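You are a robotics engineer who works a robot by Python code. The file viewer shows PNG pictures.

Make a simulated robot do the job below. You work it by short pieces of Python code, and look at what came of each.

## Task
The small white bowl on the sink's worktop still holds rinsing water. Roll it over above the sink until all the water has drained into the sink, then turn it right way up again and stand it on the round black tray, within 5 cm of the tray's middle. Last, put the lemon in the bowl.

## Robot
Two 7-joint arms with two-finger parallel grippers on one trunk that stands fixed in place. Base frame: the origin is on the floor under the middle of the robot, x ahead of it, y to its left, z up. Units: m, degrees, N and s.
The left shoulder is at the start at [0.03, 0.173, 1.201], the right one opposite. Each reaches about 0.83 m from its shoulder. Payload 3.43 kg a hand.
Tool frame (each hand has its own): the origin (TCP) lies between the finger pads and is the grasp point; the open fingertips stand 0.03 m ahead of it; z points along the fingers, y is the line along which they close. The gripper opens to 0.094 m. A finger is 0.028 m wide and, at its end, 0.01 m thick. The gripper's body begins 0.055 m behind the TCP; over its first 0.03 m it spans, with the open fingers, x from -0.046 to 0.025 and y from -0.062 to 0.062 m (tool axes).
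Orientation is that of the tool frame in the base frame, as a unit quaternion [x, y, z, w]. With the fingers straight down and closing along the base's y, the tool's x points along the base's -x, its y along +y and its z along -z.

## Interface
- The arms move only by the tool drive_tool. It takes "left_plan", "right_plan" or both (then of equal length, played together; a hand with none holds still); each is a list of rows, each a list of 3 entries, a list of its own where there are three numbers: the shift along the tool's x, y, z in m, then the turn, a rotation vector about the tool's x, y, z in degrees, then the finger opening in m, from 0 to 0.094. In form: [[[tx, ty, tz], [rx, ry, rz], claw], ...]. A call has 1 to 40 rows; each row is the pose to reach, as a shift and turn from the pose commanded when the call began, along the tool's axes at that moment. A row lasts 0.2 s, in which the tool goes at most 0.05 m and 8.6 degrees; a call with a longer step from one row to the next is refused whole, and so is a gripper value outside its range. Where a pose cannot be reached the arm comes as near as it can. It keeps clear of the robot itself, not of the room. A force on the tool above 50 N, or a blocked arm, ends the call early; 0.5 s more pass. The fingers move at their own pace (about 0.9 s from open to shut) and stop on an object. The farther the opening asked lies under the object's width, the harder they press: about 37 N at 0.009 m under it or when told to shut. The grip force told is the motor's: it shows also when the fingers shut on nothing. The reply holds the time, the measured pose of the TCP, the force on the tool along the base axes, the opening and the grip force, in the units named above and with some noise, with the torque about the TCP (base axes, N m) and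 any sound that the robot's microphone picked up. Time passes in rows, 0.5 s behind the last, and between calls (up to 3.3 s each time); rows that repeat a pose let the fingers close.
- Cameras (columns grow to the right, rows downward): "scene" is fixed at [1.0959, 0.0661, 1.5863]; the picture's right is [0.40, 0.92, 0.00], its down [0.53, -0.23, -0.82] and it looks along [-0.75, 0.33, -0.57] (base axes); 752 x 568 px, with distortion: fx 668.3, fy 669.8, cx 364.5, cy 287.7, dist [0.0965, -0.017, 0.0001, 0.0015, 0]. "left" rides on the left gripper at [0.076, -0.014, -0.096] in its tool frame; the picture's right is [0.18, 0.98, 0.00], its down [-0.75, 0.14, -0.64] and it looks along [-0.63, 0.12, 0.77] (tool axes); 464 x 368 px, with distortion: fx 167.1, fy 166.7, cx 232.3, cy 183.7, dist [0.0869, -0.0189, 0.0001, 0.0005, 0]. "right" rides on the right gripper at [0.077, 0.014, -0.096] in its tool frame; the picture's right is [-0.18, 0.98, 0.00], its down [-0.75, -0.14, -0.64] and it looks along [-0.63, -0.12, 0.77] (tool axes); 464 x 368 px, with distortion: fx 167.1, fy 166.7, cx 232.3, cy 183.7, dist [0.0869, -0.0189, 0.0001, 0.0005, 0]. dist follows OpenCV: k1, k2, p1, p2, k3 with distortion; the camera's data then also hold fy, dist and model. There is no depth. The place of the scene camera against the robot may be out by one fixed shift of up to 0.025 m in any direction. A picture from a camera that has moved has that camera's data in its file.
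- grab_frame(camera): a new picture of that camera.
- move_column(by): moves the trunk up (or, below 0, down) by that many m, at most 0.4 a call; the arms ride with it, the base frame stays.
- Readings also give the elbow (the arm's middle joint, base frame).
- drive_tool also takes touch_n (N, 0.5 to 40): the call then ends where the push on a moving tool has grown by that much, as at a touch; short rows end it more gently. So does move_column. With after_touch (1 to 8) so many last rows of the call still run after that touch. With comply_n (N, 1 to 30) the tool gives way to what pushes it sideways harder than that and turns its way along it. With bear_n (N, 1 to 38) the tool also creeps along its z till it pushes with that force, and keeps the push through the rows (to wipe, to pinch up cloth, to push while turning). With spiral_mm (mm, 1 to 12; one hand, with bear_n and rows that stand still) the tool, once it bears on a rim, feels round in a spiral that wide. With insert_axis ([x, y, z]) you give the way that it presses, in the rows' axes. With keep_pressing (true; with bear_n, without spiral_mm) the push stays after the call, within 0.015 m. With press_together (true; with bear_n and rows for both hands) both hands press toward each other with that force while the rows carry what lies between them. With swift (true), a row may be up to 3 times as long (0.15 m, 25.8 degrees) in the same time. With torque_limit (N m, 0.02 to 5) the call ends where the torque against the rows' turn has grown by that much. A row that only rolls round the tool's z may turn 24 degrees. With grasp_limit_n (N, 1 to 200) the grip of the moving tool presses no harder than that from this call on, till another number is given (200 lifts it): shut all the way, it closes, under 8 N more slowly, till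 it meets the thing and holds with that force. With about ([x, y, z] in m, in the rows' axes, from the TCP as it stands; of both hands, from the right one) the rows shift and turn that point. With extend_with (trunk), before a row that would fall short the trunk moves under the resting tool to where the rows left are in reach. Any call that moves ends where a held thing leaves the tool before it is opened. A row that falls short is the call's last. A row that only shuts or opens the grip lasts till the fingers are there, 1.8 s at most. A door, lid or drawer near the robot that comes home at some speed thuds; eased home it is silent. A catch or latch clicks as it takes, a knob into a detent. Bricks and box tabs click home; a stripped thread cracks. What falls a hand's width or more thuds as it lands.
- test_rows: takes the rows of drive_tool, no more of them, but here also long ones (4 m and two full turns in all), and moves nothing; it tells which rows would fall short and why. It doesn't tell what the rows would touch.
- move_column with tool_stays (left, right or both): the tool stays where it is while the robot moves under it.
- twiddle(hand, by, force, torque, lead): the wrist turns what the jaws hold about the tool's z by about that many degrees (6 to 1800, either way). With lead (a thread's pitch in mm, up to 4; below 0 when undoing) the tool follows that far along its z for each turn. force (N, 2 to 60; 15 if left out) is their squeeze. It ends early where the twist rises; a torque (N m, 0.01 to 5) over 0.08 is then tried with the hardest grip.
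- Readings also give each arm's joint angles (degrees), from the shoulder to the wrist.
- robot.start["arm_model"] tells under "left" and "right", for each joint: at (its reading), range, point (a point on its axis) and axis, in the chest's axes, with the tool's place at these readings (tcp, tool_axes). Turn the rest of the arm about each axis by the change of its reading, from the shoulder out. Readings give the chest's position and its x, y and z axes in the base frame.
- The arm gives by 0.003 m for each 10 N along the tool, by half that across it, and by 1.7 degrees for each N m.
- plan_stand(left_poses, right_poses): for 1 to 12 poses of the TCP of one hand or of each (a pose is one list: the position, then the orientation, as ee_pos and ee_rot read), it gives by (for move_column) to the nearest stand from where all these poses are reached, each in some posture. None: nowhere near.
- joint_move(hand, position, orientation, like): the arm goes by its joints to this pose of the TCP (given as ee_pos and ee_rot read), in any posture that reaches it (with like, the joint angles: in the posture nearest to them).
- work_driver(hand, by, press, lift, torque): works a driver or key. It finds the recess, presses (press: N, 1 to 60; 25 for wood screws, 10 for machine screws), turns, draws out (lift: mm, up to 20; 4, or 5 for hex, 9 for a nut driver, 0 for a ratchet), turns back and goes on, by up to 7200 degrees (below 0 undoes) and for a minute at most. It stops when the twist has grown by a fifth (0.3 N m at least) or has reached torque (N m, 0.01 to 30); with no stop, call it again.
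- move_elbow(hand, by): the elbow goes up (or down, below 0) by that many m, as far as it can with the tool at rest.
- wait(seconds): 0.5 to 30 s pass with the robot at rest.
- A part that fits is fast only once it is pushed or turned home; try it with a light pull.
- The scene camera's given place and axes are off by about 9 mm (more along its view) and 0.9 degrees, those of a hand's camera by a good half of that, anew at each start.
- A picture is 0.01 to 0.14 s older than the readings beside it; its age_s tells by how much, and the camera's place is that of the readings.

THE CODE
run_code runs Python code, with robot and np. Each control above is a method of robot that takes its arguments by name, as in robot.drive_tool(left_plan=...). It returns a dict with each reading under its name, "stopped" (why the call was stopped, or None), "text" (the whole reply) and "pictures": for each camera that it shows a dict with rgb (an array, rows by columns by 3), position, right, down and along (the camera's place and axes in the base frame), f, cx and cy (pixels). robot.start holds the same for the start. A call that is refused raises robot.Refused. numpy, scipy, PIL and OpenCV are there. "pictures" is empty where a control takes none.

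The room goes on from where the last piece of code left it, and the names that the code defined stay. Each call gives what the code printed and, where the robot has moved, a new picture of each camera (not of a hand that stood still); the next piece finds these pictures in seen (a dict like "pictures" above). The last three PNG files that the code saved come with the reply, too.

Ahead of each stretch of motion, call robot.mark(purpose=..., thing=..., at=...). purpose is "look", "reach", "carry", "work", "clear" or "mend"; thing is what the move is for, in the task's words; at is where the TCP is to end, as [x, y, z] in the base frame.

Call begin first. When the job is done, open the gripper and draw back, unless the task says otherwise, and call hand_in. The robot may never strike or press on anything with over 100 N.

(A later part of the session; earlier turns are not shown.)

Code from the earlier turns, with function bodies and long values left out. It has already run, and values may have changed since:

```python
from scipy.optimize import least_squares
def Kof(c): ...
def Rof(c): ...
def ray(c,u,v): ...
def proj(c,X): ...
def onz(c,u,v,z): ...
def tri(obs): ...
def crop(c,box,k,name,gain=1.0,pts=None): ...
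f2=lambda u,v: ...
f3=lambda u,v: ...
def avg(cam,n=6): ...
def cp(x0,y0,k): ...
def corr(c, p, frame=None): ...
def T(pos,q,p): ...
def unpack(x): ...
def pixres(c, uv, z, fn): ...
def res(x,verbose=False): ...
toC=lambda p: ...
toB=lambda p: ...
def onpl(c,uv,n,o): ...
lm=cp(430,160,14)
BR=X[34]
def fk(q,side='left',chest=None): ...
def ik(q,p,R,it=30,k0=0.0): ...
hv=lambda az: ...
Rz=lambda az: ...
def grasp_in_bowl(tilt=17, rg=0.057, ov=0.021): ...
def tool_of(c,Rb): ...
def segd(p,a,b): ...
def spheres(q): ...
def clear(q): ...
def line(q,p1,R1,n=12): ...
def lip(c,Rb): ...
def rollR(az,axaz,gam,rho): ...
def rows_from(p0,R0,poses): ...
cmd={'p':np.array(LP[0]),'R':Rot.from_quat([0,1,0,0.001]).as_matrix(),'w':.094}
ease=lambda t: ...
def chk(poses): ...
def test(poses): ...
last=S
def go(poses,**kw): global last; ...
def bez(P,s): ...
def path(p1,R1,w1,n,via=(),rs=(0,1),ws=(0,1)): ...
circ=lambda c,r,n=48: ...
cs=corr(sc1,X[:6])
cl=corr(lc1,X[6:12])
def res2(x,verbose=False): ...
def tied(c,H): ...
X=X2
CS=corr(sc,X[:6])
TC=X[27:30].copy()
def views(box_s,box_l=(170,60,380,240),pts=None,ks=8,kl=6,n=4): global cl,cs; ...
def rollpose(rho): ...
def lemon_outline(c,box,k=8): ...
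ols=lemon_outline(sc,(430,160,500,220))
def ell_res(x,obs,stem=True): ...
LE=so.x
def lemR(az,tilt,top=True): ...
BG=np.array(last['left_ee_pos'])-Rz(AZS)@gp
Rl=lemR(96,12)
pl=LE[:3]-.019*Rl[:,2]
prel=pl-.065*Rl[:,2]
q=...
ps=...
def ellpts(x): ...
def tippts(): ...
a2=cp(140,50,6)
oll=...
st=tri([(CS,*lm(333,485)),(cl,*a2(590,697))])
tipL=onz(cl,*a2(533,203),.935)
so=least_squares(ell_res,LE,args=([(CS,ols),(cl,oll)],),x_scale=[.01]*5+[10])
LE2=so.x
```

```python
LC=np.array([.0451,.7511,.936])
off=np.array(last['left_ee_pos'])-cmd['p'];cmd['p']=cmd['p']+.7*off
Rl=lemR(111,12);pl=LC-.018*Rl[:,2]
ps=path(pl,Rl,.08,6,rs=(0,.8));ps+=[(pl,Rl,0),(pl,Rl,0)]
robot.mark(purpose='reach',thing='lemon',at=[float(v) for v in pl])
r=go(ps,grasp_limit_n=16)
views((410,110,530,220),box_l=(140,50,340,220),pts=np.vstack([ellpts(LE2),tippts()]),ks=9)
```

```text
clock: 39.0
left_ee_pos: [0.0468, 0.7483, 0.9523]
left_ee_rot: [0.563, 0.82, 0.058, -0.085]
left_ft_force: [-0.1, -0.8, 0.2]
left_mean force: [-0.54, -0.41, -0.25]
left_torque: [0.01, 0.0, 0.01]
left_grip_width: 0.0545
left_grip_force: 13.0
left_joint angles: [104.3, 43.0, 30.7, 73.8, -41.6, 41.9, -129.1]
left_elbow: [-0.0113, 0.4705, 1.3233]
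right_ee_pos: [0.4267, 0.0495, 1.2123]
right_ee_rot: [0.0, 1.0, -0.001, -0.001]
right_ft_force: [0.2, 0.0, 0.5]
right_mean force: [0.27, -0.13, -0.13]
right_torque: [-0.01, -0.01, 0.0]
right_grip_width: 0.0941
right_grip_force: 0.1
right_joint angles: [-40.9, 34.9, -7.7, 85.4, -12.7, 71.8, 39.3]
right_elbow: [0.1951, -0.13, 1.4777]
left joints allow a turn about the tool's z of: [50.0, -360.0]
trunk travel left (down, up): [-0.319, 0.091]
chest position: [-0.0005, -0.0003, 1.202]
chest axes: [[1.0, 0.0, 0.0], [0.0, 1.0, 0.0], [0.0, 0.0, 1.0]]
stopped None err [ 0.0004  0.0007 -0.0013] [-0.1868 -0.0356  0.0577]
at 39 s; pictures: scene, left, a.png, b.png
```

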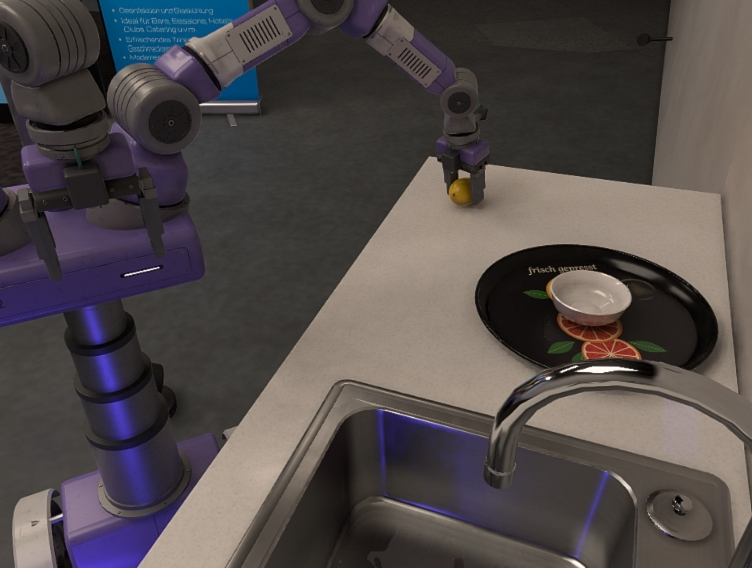

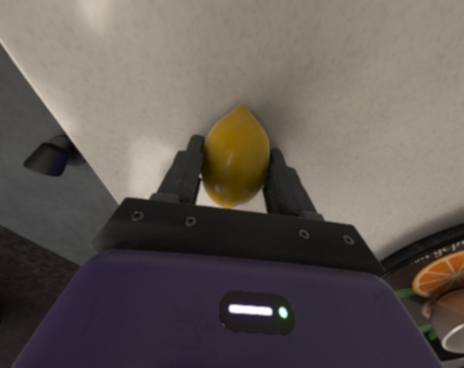

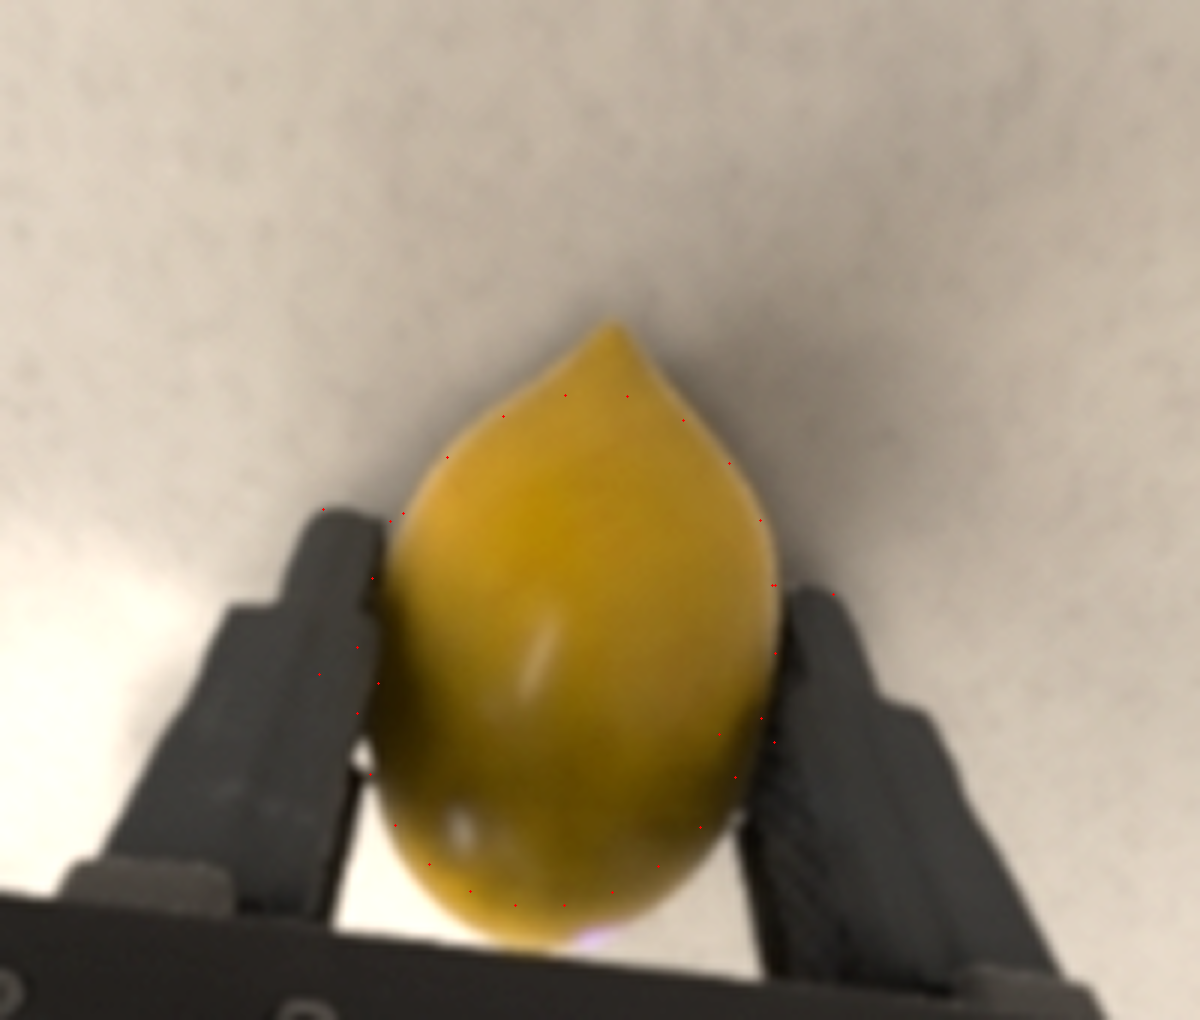

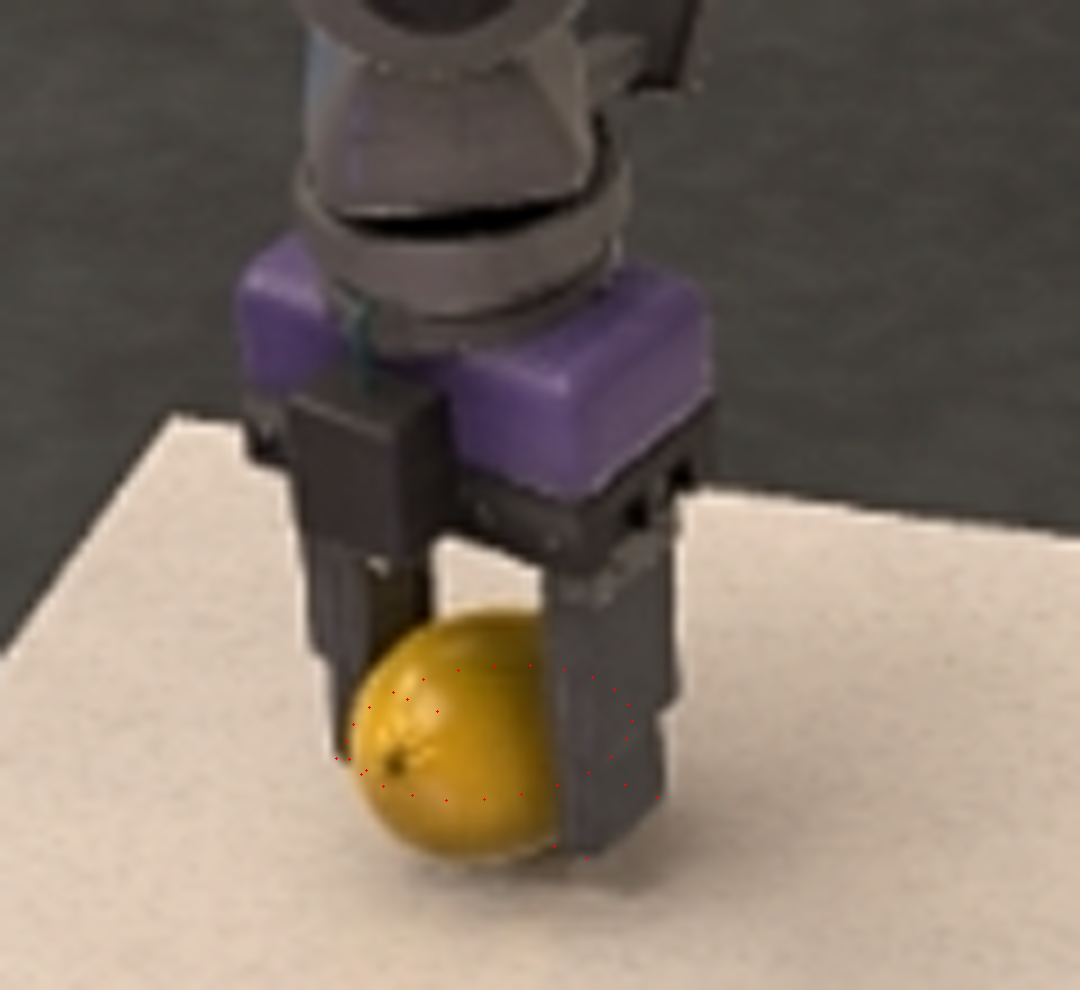

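```python
Rb_=lemR(60,27);lc_goal=np.array([BG[0],BG[1],.952]);pb=lc_goal-.017*Rb_[:,2];ab=pb+[0,0,.016]
ps=path(ab,Rb_,0,20,via=[cmd['p']+[0,0,.12],(cmd['p']+ab)/2+[0,0,.10],ab+[0,0,.12]],rs=(.08,.8))
q=np.array(last['left_joint angles']);rim=circ(BG,BR);gap=1
for p,R,w in ps:
    q,e=ik(q,p,R);gap=min(gap,np.linalg.norm(rim-(p+.017*R[:,2]),axis=1).min())
print(q.round(),e,gap,chk(ps))
t=robot.test_rows(left_plan=rows_from(cmd['p'],cmd['R'],ps))['text'];print(t)
assert gap>.055 and 'every row' in t
robot.mark(purpose='carry',thing='lemon, into the bowl',at=[float(v) for v in pb])
r=go(ps)
views((525,220,655,340),box_l=(140,50,340,220),pts=np.vstack([circ(BG,BR),tippts()]),ks=9)
```

```text
[  62.   60.   36.   44.  -63.   47. -146.] 5.047949001360181e-16 0.06052030519461662 (np.float64(0.04604119256235257), np.float64(5.5042616744990704))
every row is in reach
clock: 43.4
left_ee_pos: [0.4569, 0.7193, 0.9843]
left_ee_rot: [0.842, 0.486, 0.204, -0.117]
left_ft_force: [0.1, 0.4, -1.2]
left_torque: [-0.01, 0.01, -0.01]
left_grip_width: 0.0543
left_grip_force: 13.2
left_joint angles: [61.9, 60.3, 35.2, 43.7, -62.7, 46.7, -145.8]
left_elbow: [0.1893, 0.4549, 1.2418]
right_ee_pos: [0.4268, 0.0496, 1.2122]
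right_ee_rot: [0.0, 1.0, -0.001, -0.001]
right_ft_force: [1.0, -0.4, 0.3]
right_torque: [0.01, 0.0, 0.01]
right_grip_width: 0.0941
right_grip_force: 0.0
right_joint angles: [-40.9, 34.9, -7.7, 85.5, -12.7, 71.7, 39.3]
right_elbow: [0.1969, -0.1266, 1.4778]
left joints allow a turn about the tool's z of: [20.0, -350.0]
trunk travel left (down, up): [-0.319, 0.091]
chest position: [-0.0004, -0.0002, 1.2023]
chest axes: [[1.0, 0.0, -0.0001], [0.0, 1.0, -0.0001], [0.0001, 0.0001, 1.0]]
stopped None err [ 0.0001 -0.0004  0.0012] [ 0.1343 -0.1609 -0.0305]
at 43 s; pictures: scene, left, a.png, b.png
```

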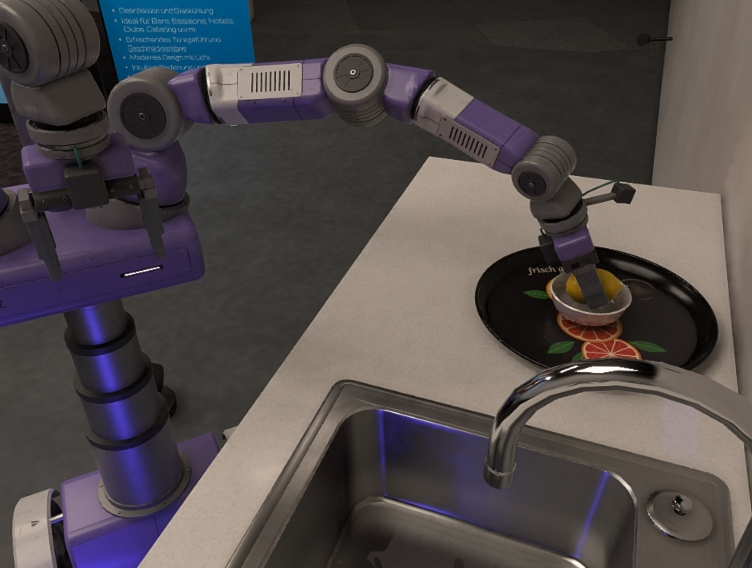

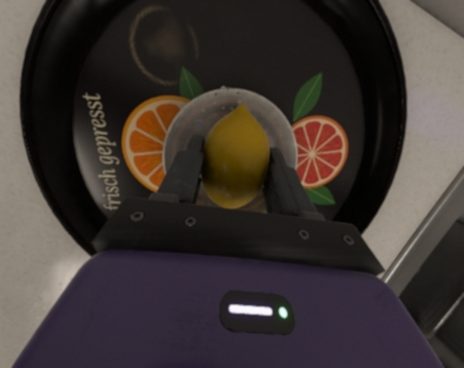

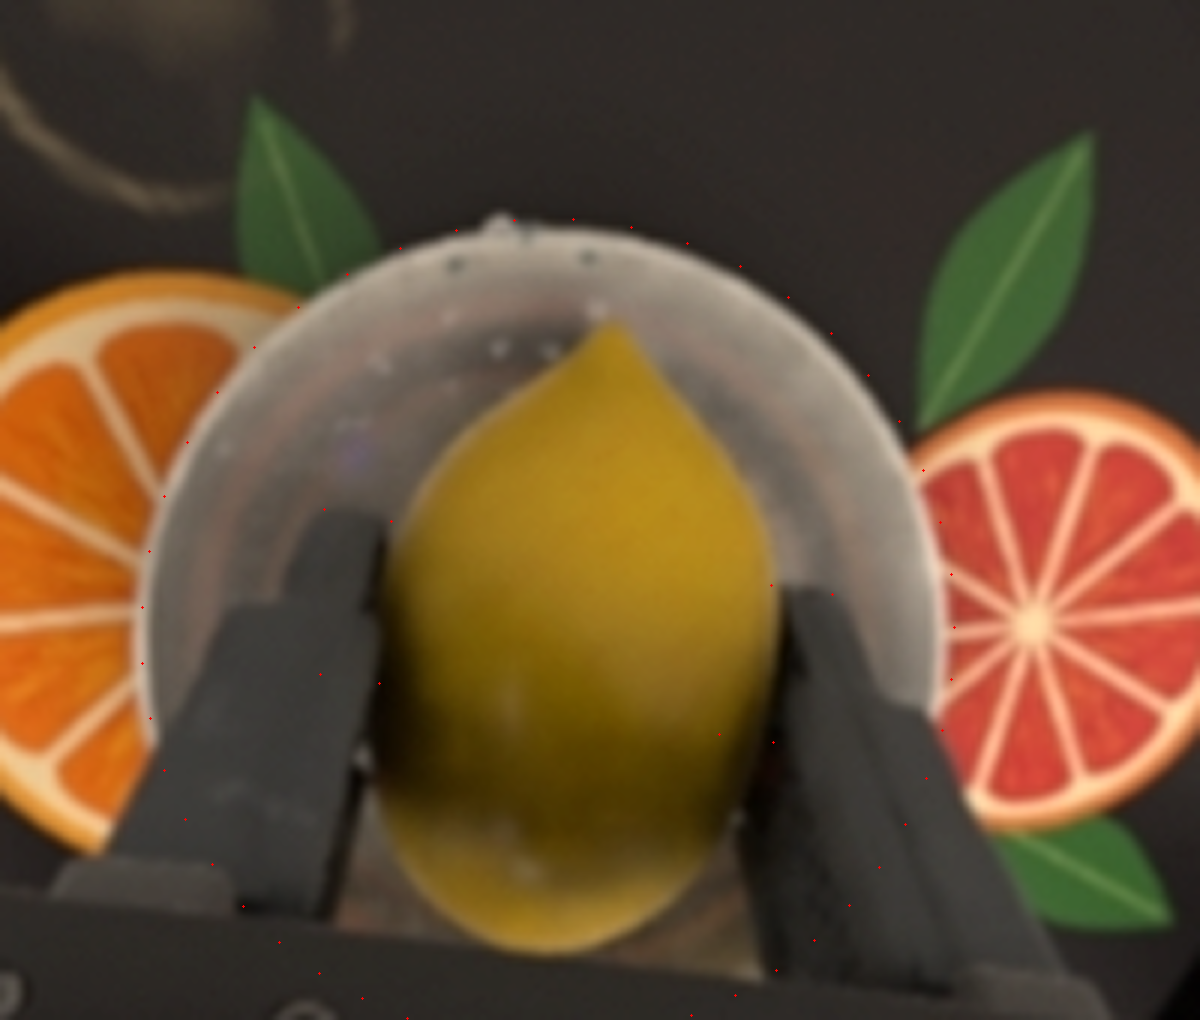

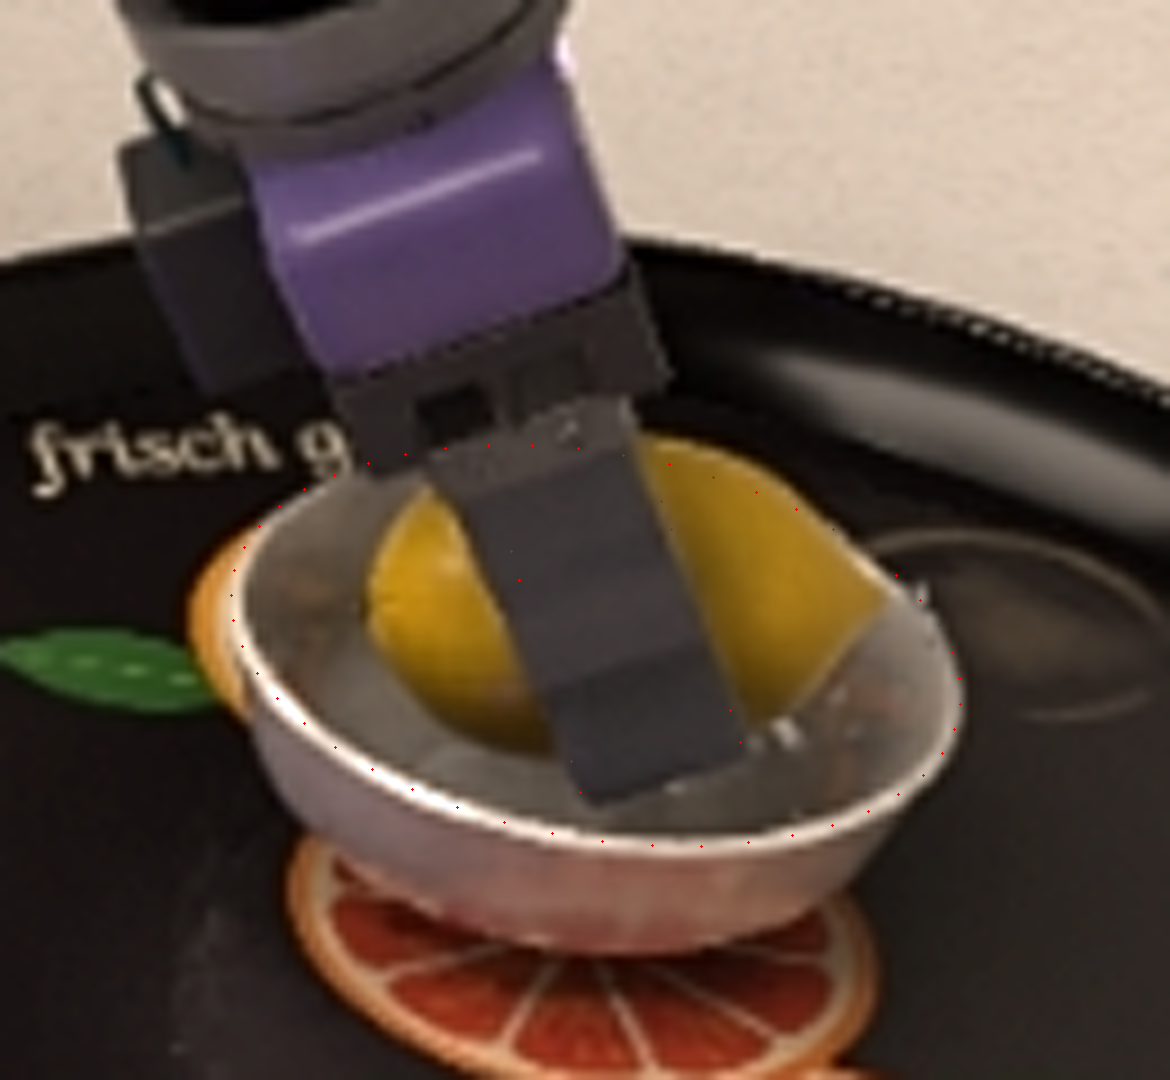

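```python
sh=-.001*Rb_[:,1]-.001*hv(60)
ps=[(cmd['p']+sh-[0,0,d],cmd['R'],0) for d in (.004,.008,.011,.0135,.0155,.0175,.0195,.0215,.0235,.0255)]
r=go(ps,touch_n=2.5)
cmd['R']=ps[0][1];cmd['p']=np.r_[ps[0][0][:2],last['left_ee_pos'][2]]
views((525,220,655,340),box_l=(140,50,340,220),pts=np.vstack([circ(BG,BR),tippts()]),ks=9)
```

```text
clock: 45.7
left_ee_pos: [0.4566, 0.7189, 0.9644]
left_ee_rot: [0.842, 0.486, 0.204, -0.117]
left_ft_force: [0.1, 0.0, 0.2]
left_torque: [0.03, 0.01, -0.02]
left_grip_width: 0.0543
left_grip_force: 13.1
left_joint angles: [61.9, 62.2, 34.3, 43.1, -63.0, 45.0, -145.4]
left_elbow: [0.1859, 0.456, 1.2339]
right_ee_pos: [0.4266, 0.0496, 1.2123]
right_ee_rot: [0.0, 1.0, -0.001, -0.001]
right_ft_force: [0.1, 0.1, 0.1]
right_torque: [-0.02, 0.02, 0.0]
right_grip_width: 0.0941
right_grip_force: 0.1
right_joint angles: [-40.9, 34.9, -7.7, 85.5, -12.7, 71.7, 39.3]
right_elbow: [0.1969, -0.1266, 1.4778]
left joints allow a turn about the tool's z of: [30.0, -350.0]
trunk travel left (down, up): [-0.319, 0.091]
chest position: [-0.0006, -0.0003, 1.2023]
chest axes: [[1.0, 0.0, 0.0001], [0.0, 1.0, 0.0], [-0.0001, 0.0, 1.0]]
stopped in row 9 (left hand): the force on the tool changed by as much as was asked; the commanded pose now lies on the row's line, as far along as the tool got
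stopped stopped in row 9 (left hand): the force on the tool changed by as much as was asked; the commanded pose now lies on the row's line, as far along as the tool got err [ 0.0012 -0.0004  0.0068] [ 0.1343 -0.1609 -0.0305]
at 46 s; pictures: scene, left, a.png, b.png
```

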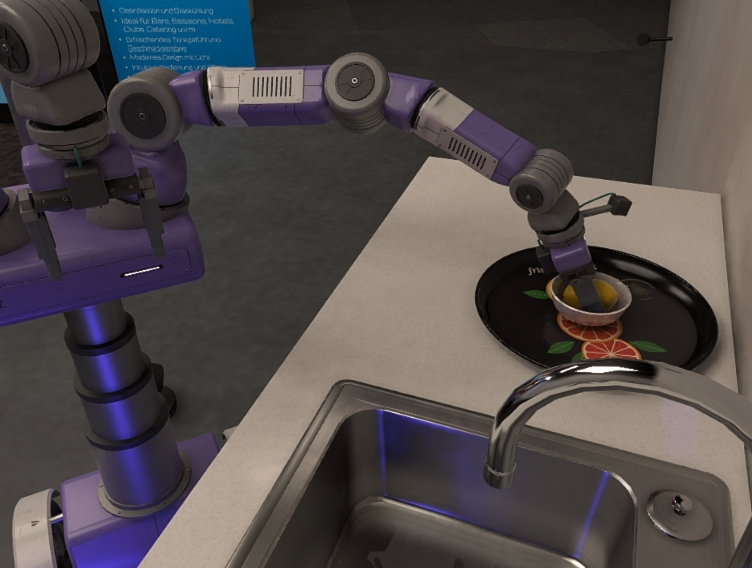

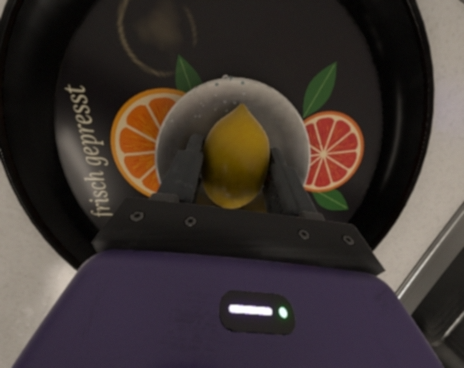

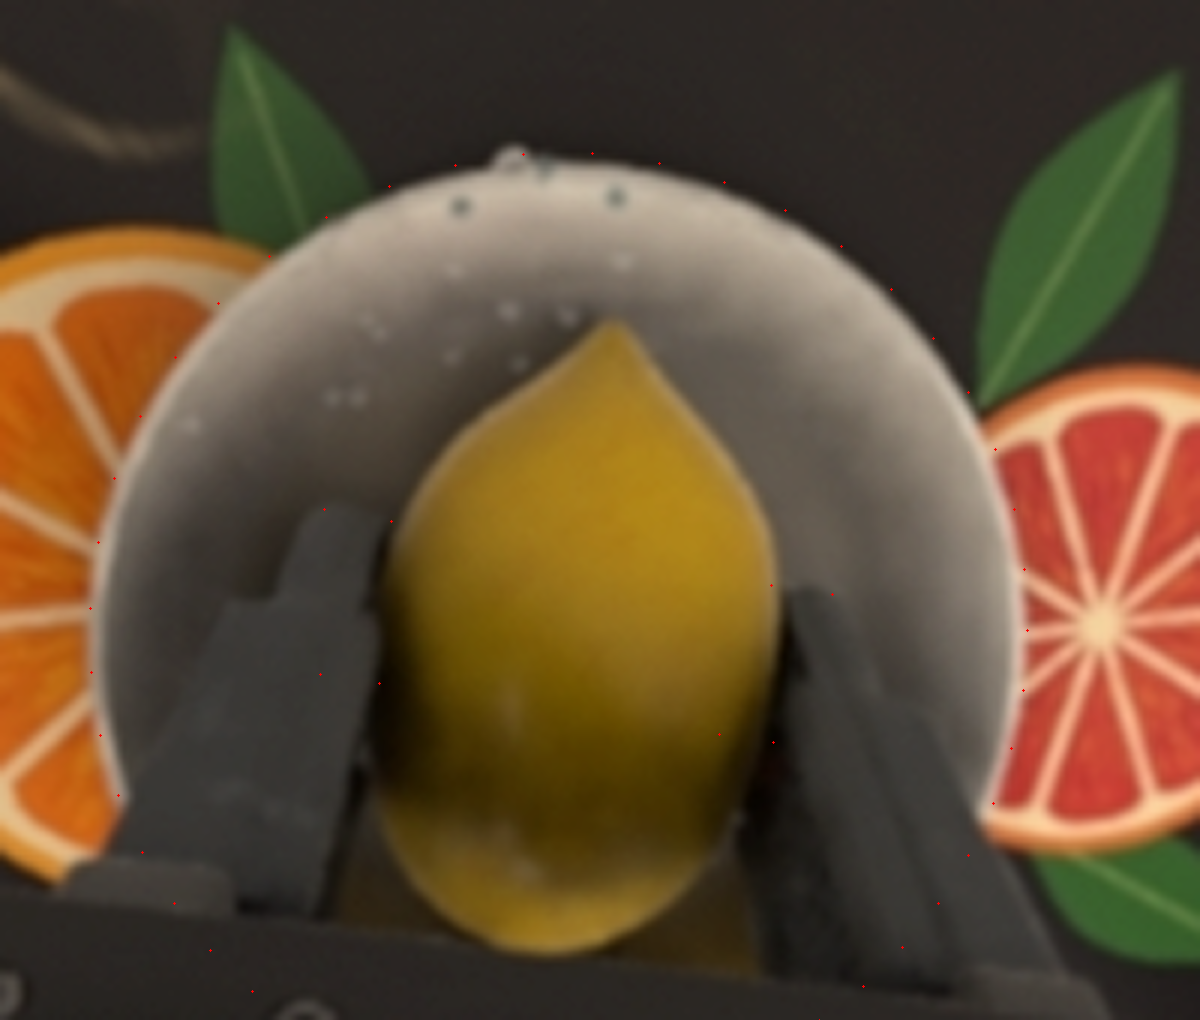

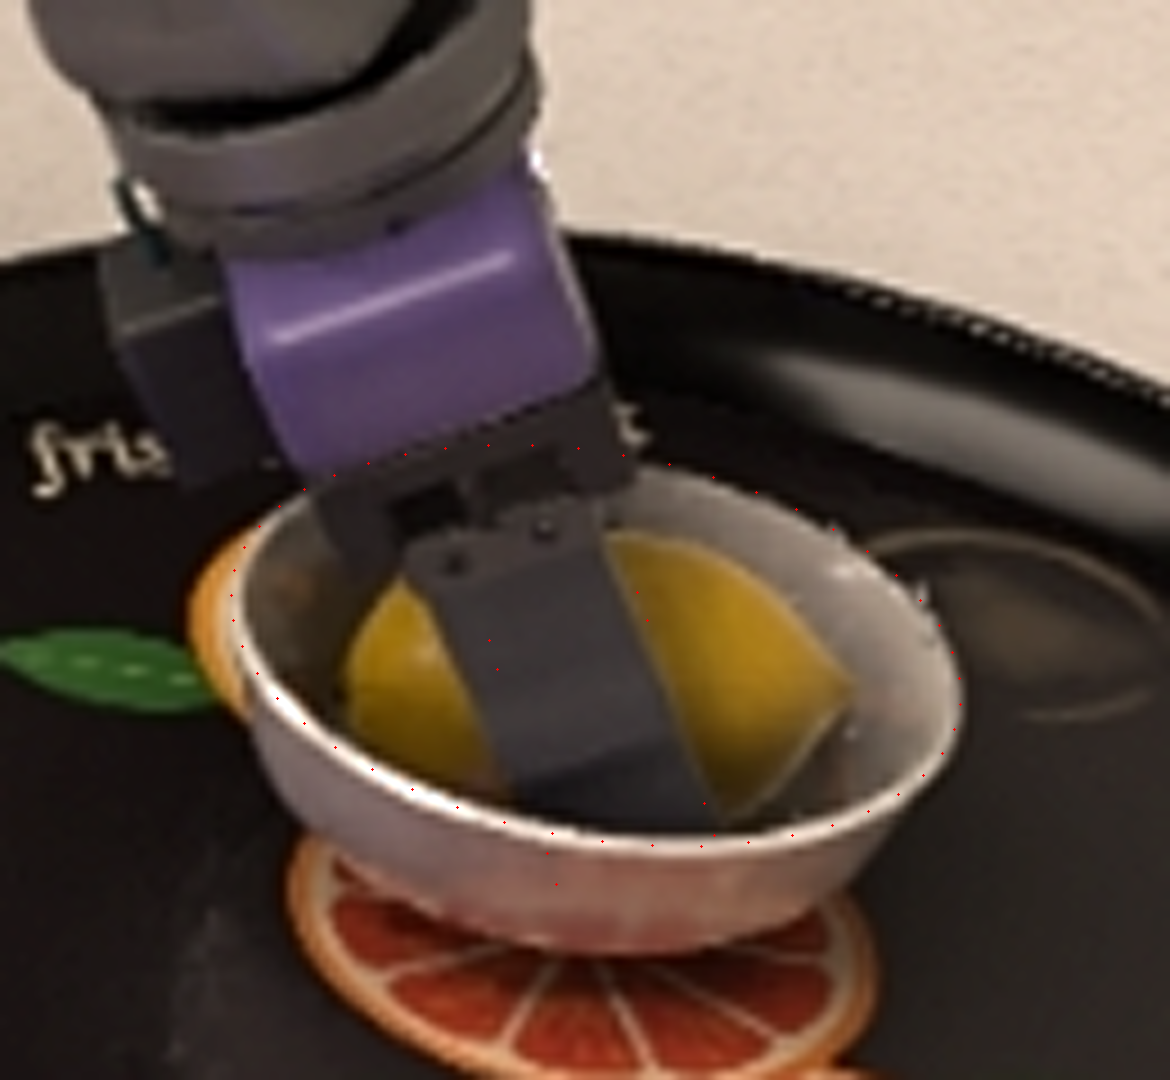

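```python
pe=cmd['p']+[0,0,.19]-.12*hv(56)
robot.mark(purpose='clear',thing='lemon in the bowl',at=[float(v) for v in pe])
hold=[(cmd['p'].copy(),cmd['R'],.066)]*3
cmd['w']=.066
ps=hold+path(pe,cmd['R'],.094,10,via=[cmd['p']+[0,0,.10]-.02*hv(60)],ws=(.4,.9))
print(chk(ps))
r=go(ps)
views((465,200,725,385),box_l=(110,0,360,220),pts=np.vstack([circ(BG,BR),circ(TC,X[30])]),ks=5,kl=5)
print('bowl to tray middle',np.linalg.norm((BG-TC)[:2]))
crop(cs,(130,140,752,568),2,'c.png',1.3)
```

```text
(np.float64(0.03404821919314581), np.float64(3.5063882270792702e-15))
clock: 49.2
left_ee_pos: [0.3889, 0.6195, 1.1533]
left_ee_rot: [0.841, 0.487, 0.203, -0.117]
left_ft_force: [0.0, -0.1, 0.4]
left_torque: [0.01, 0.0, 0.0]
left_grip_width: 0.0915
left_grip_force: 0.1
left_joint angles: [73.6, 22.3, 40.6, 87.0, -54.5, 45.5, -133.3]
left_elbow: [0.0943, 0.4006, 1.4255]
right_ee_pos: [0.4268, 0.0494, 1.2121]
right_ee_rot: [0.0, 1.0, -0.001, -0.001]
right_ft_force: [-0.3, -0.2, 0.2]
right_torque: [0.02, 0.03, -0.02]
right_grip_width: 0.0941
right_grip_force: 0.0
right_joint angles: [-40.9, 35.0, -7.8, 85.5, -12.7, 71.7, 39.3]
right_elbow: [0.1969, -0.1266, 1.4778]
left joints allow a turn about the tool's z of: [40.0, -360.0]
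trunk travel left (down, up): [-0.319, 0.091]
chest position: [0.0003, 0.0001, 1.2016]
chest axes: [[1.0, 0.0, -0.0001], [0.0, 1.0, 0.0001], [0.0001, -0.0001, 1.0]]
stopped None err [ 0.0006 -0.0003 -0.0011] [ 0.0688 -0.101   0.1351]
bowl to tray middle 0.004045913427553386
at 49 s; pictures: scene, left, a.png, b.png, c.png
```

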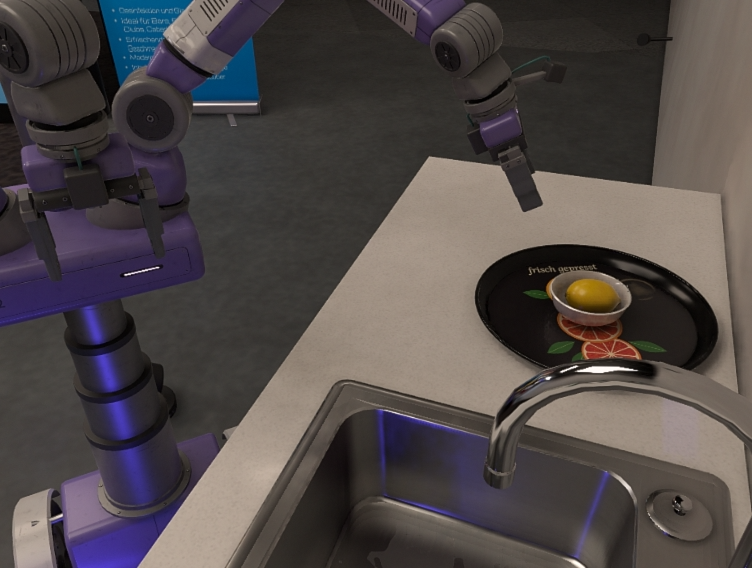

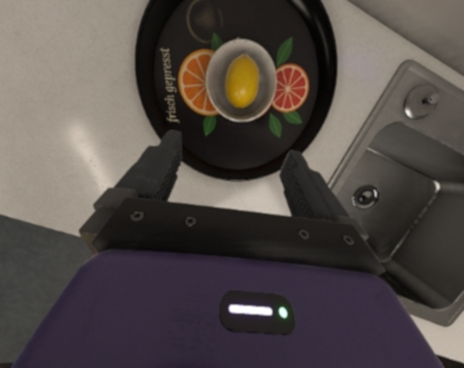

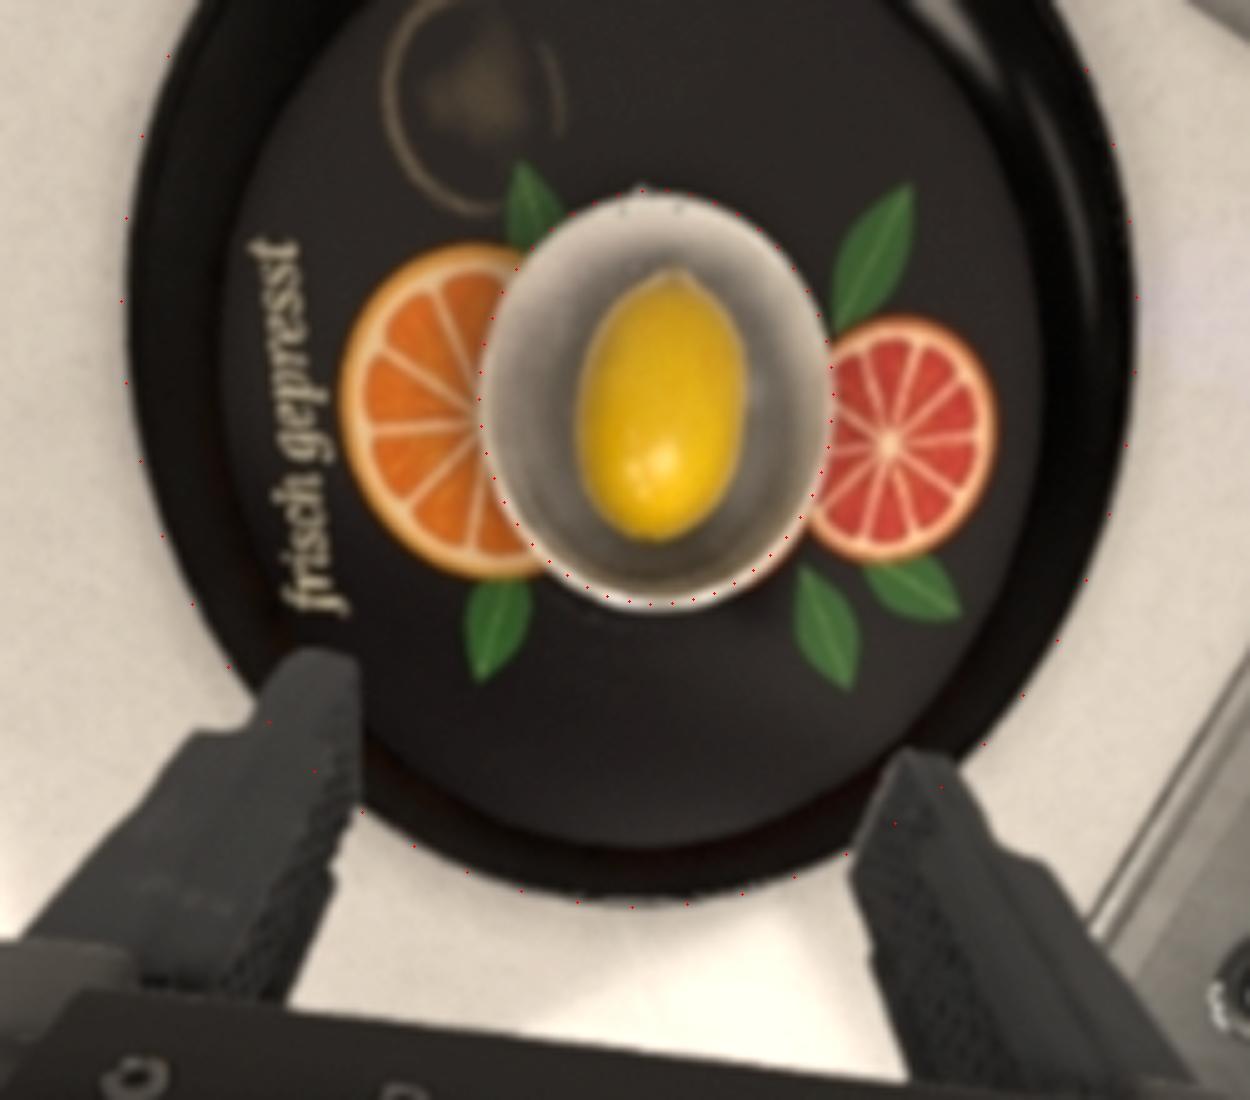

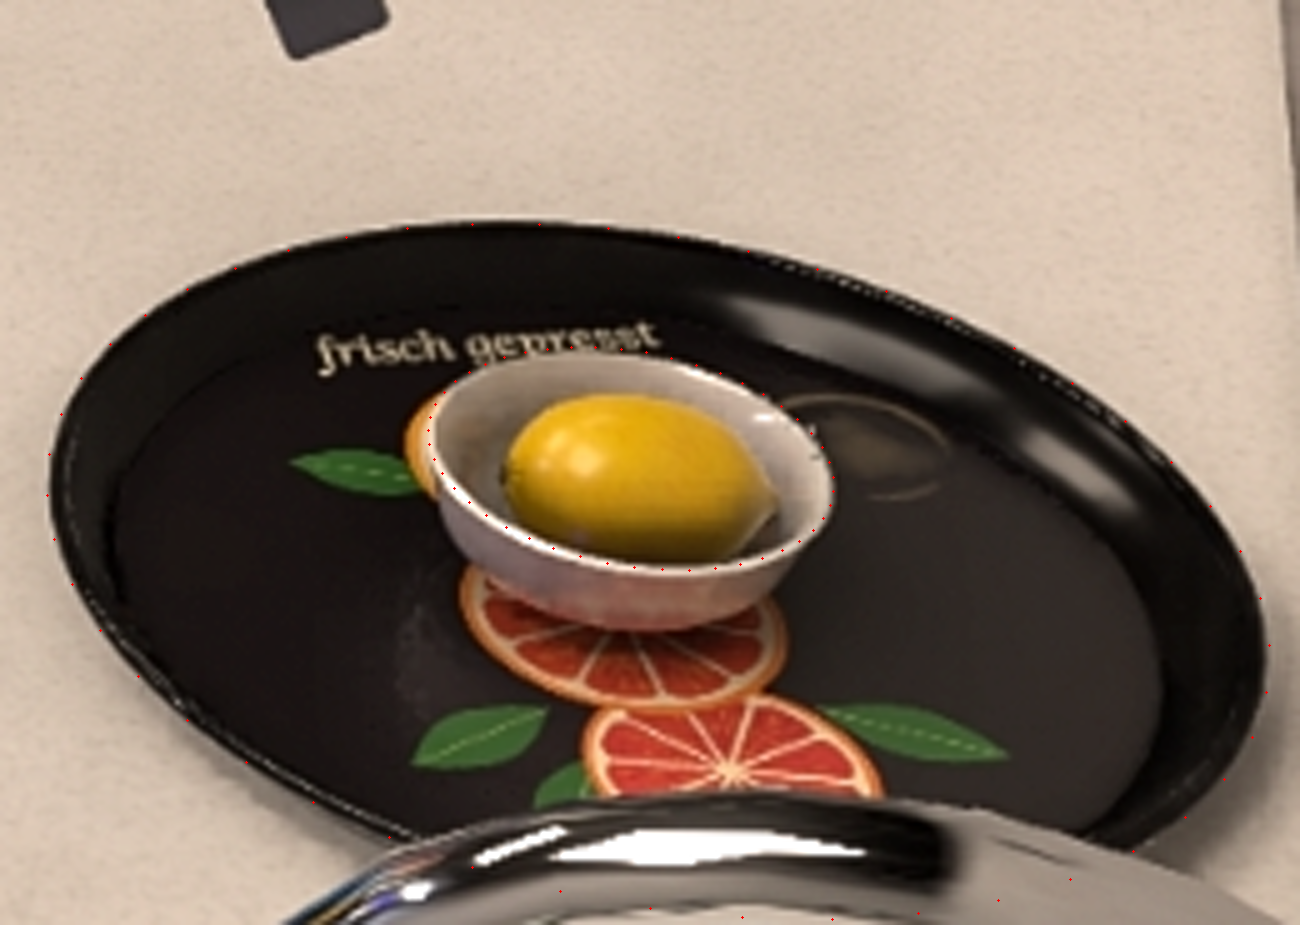

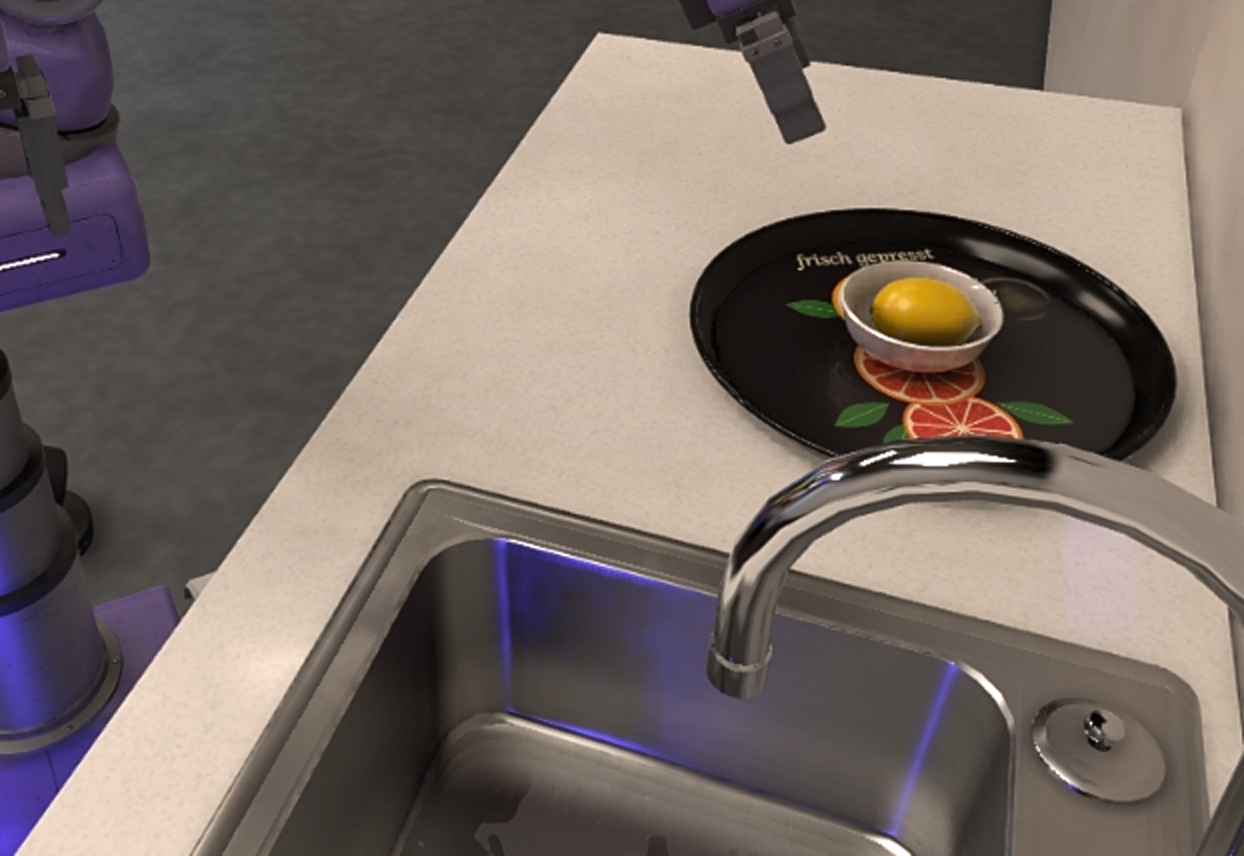

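Request:
hand_in()

```text
Handed in.
```

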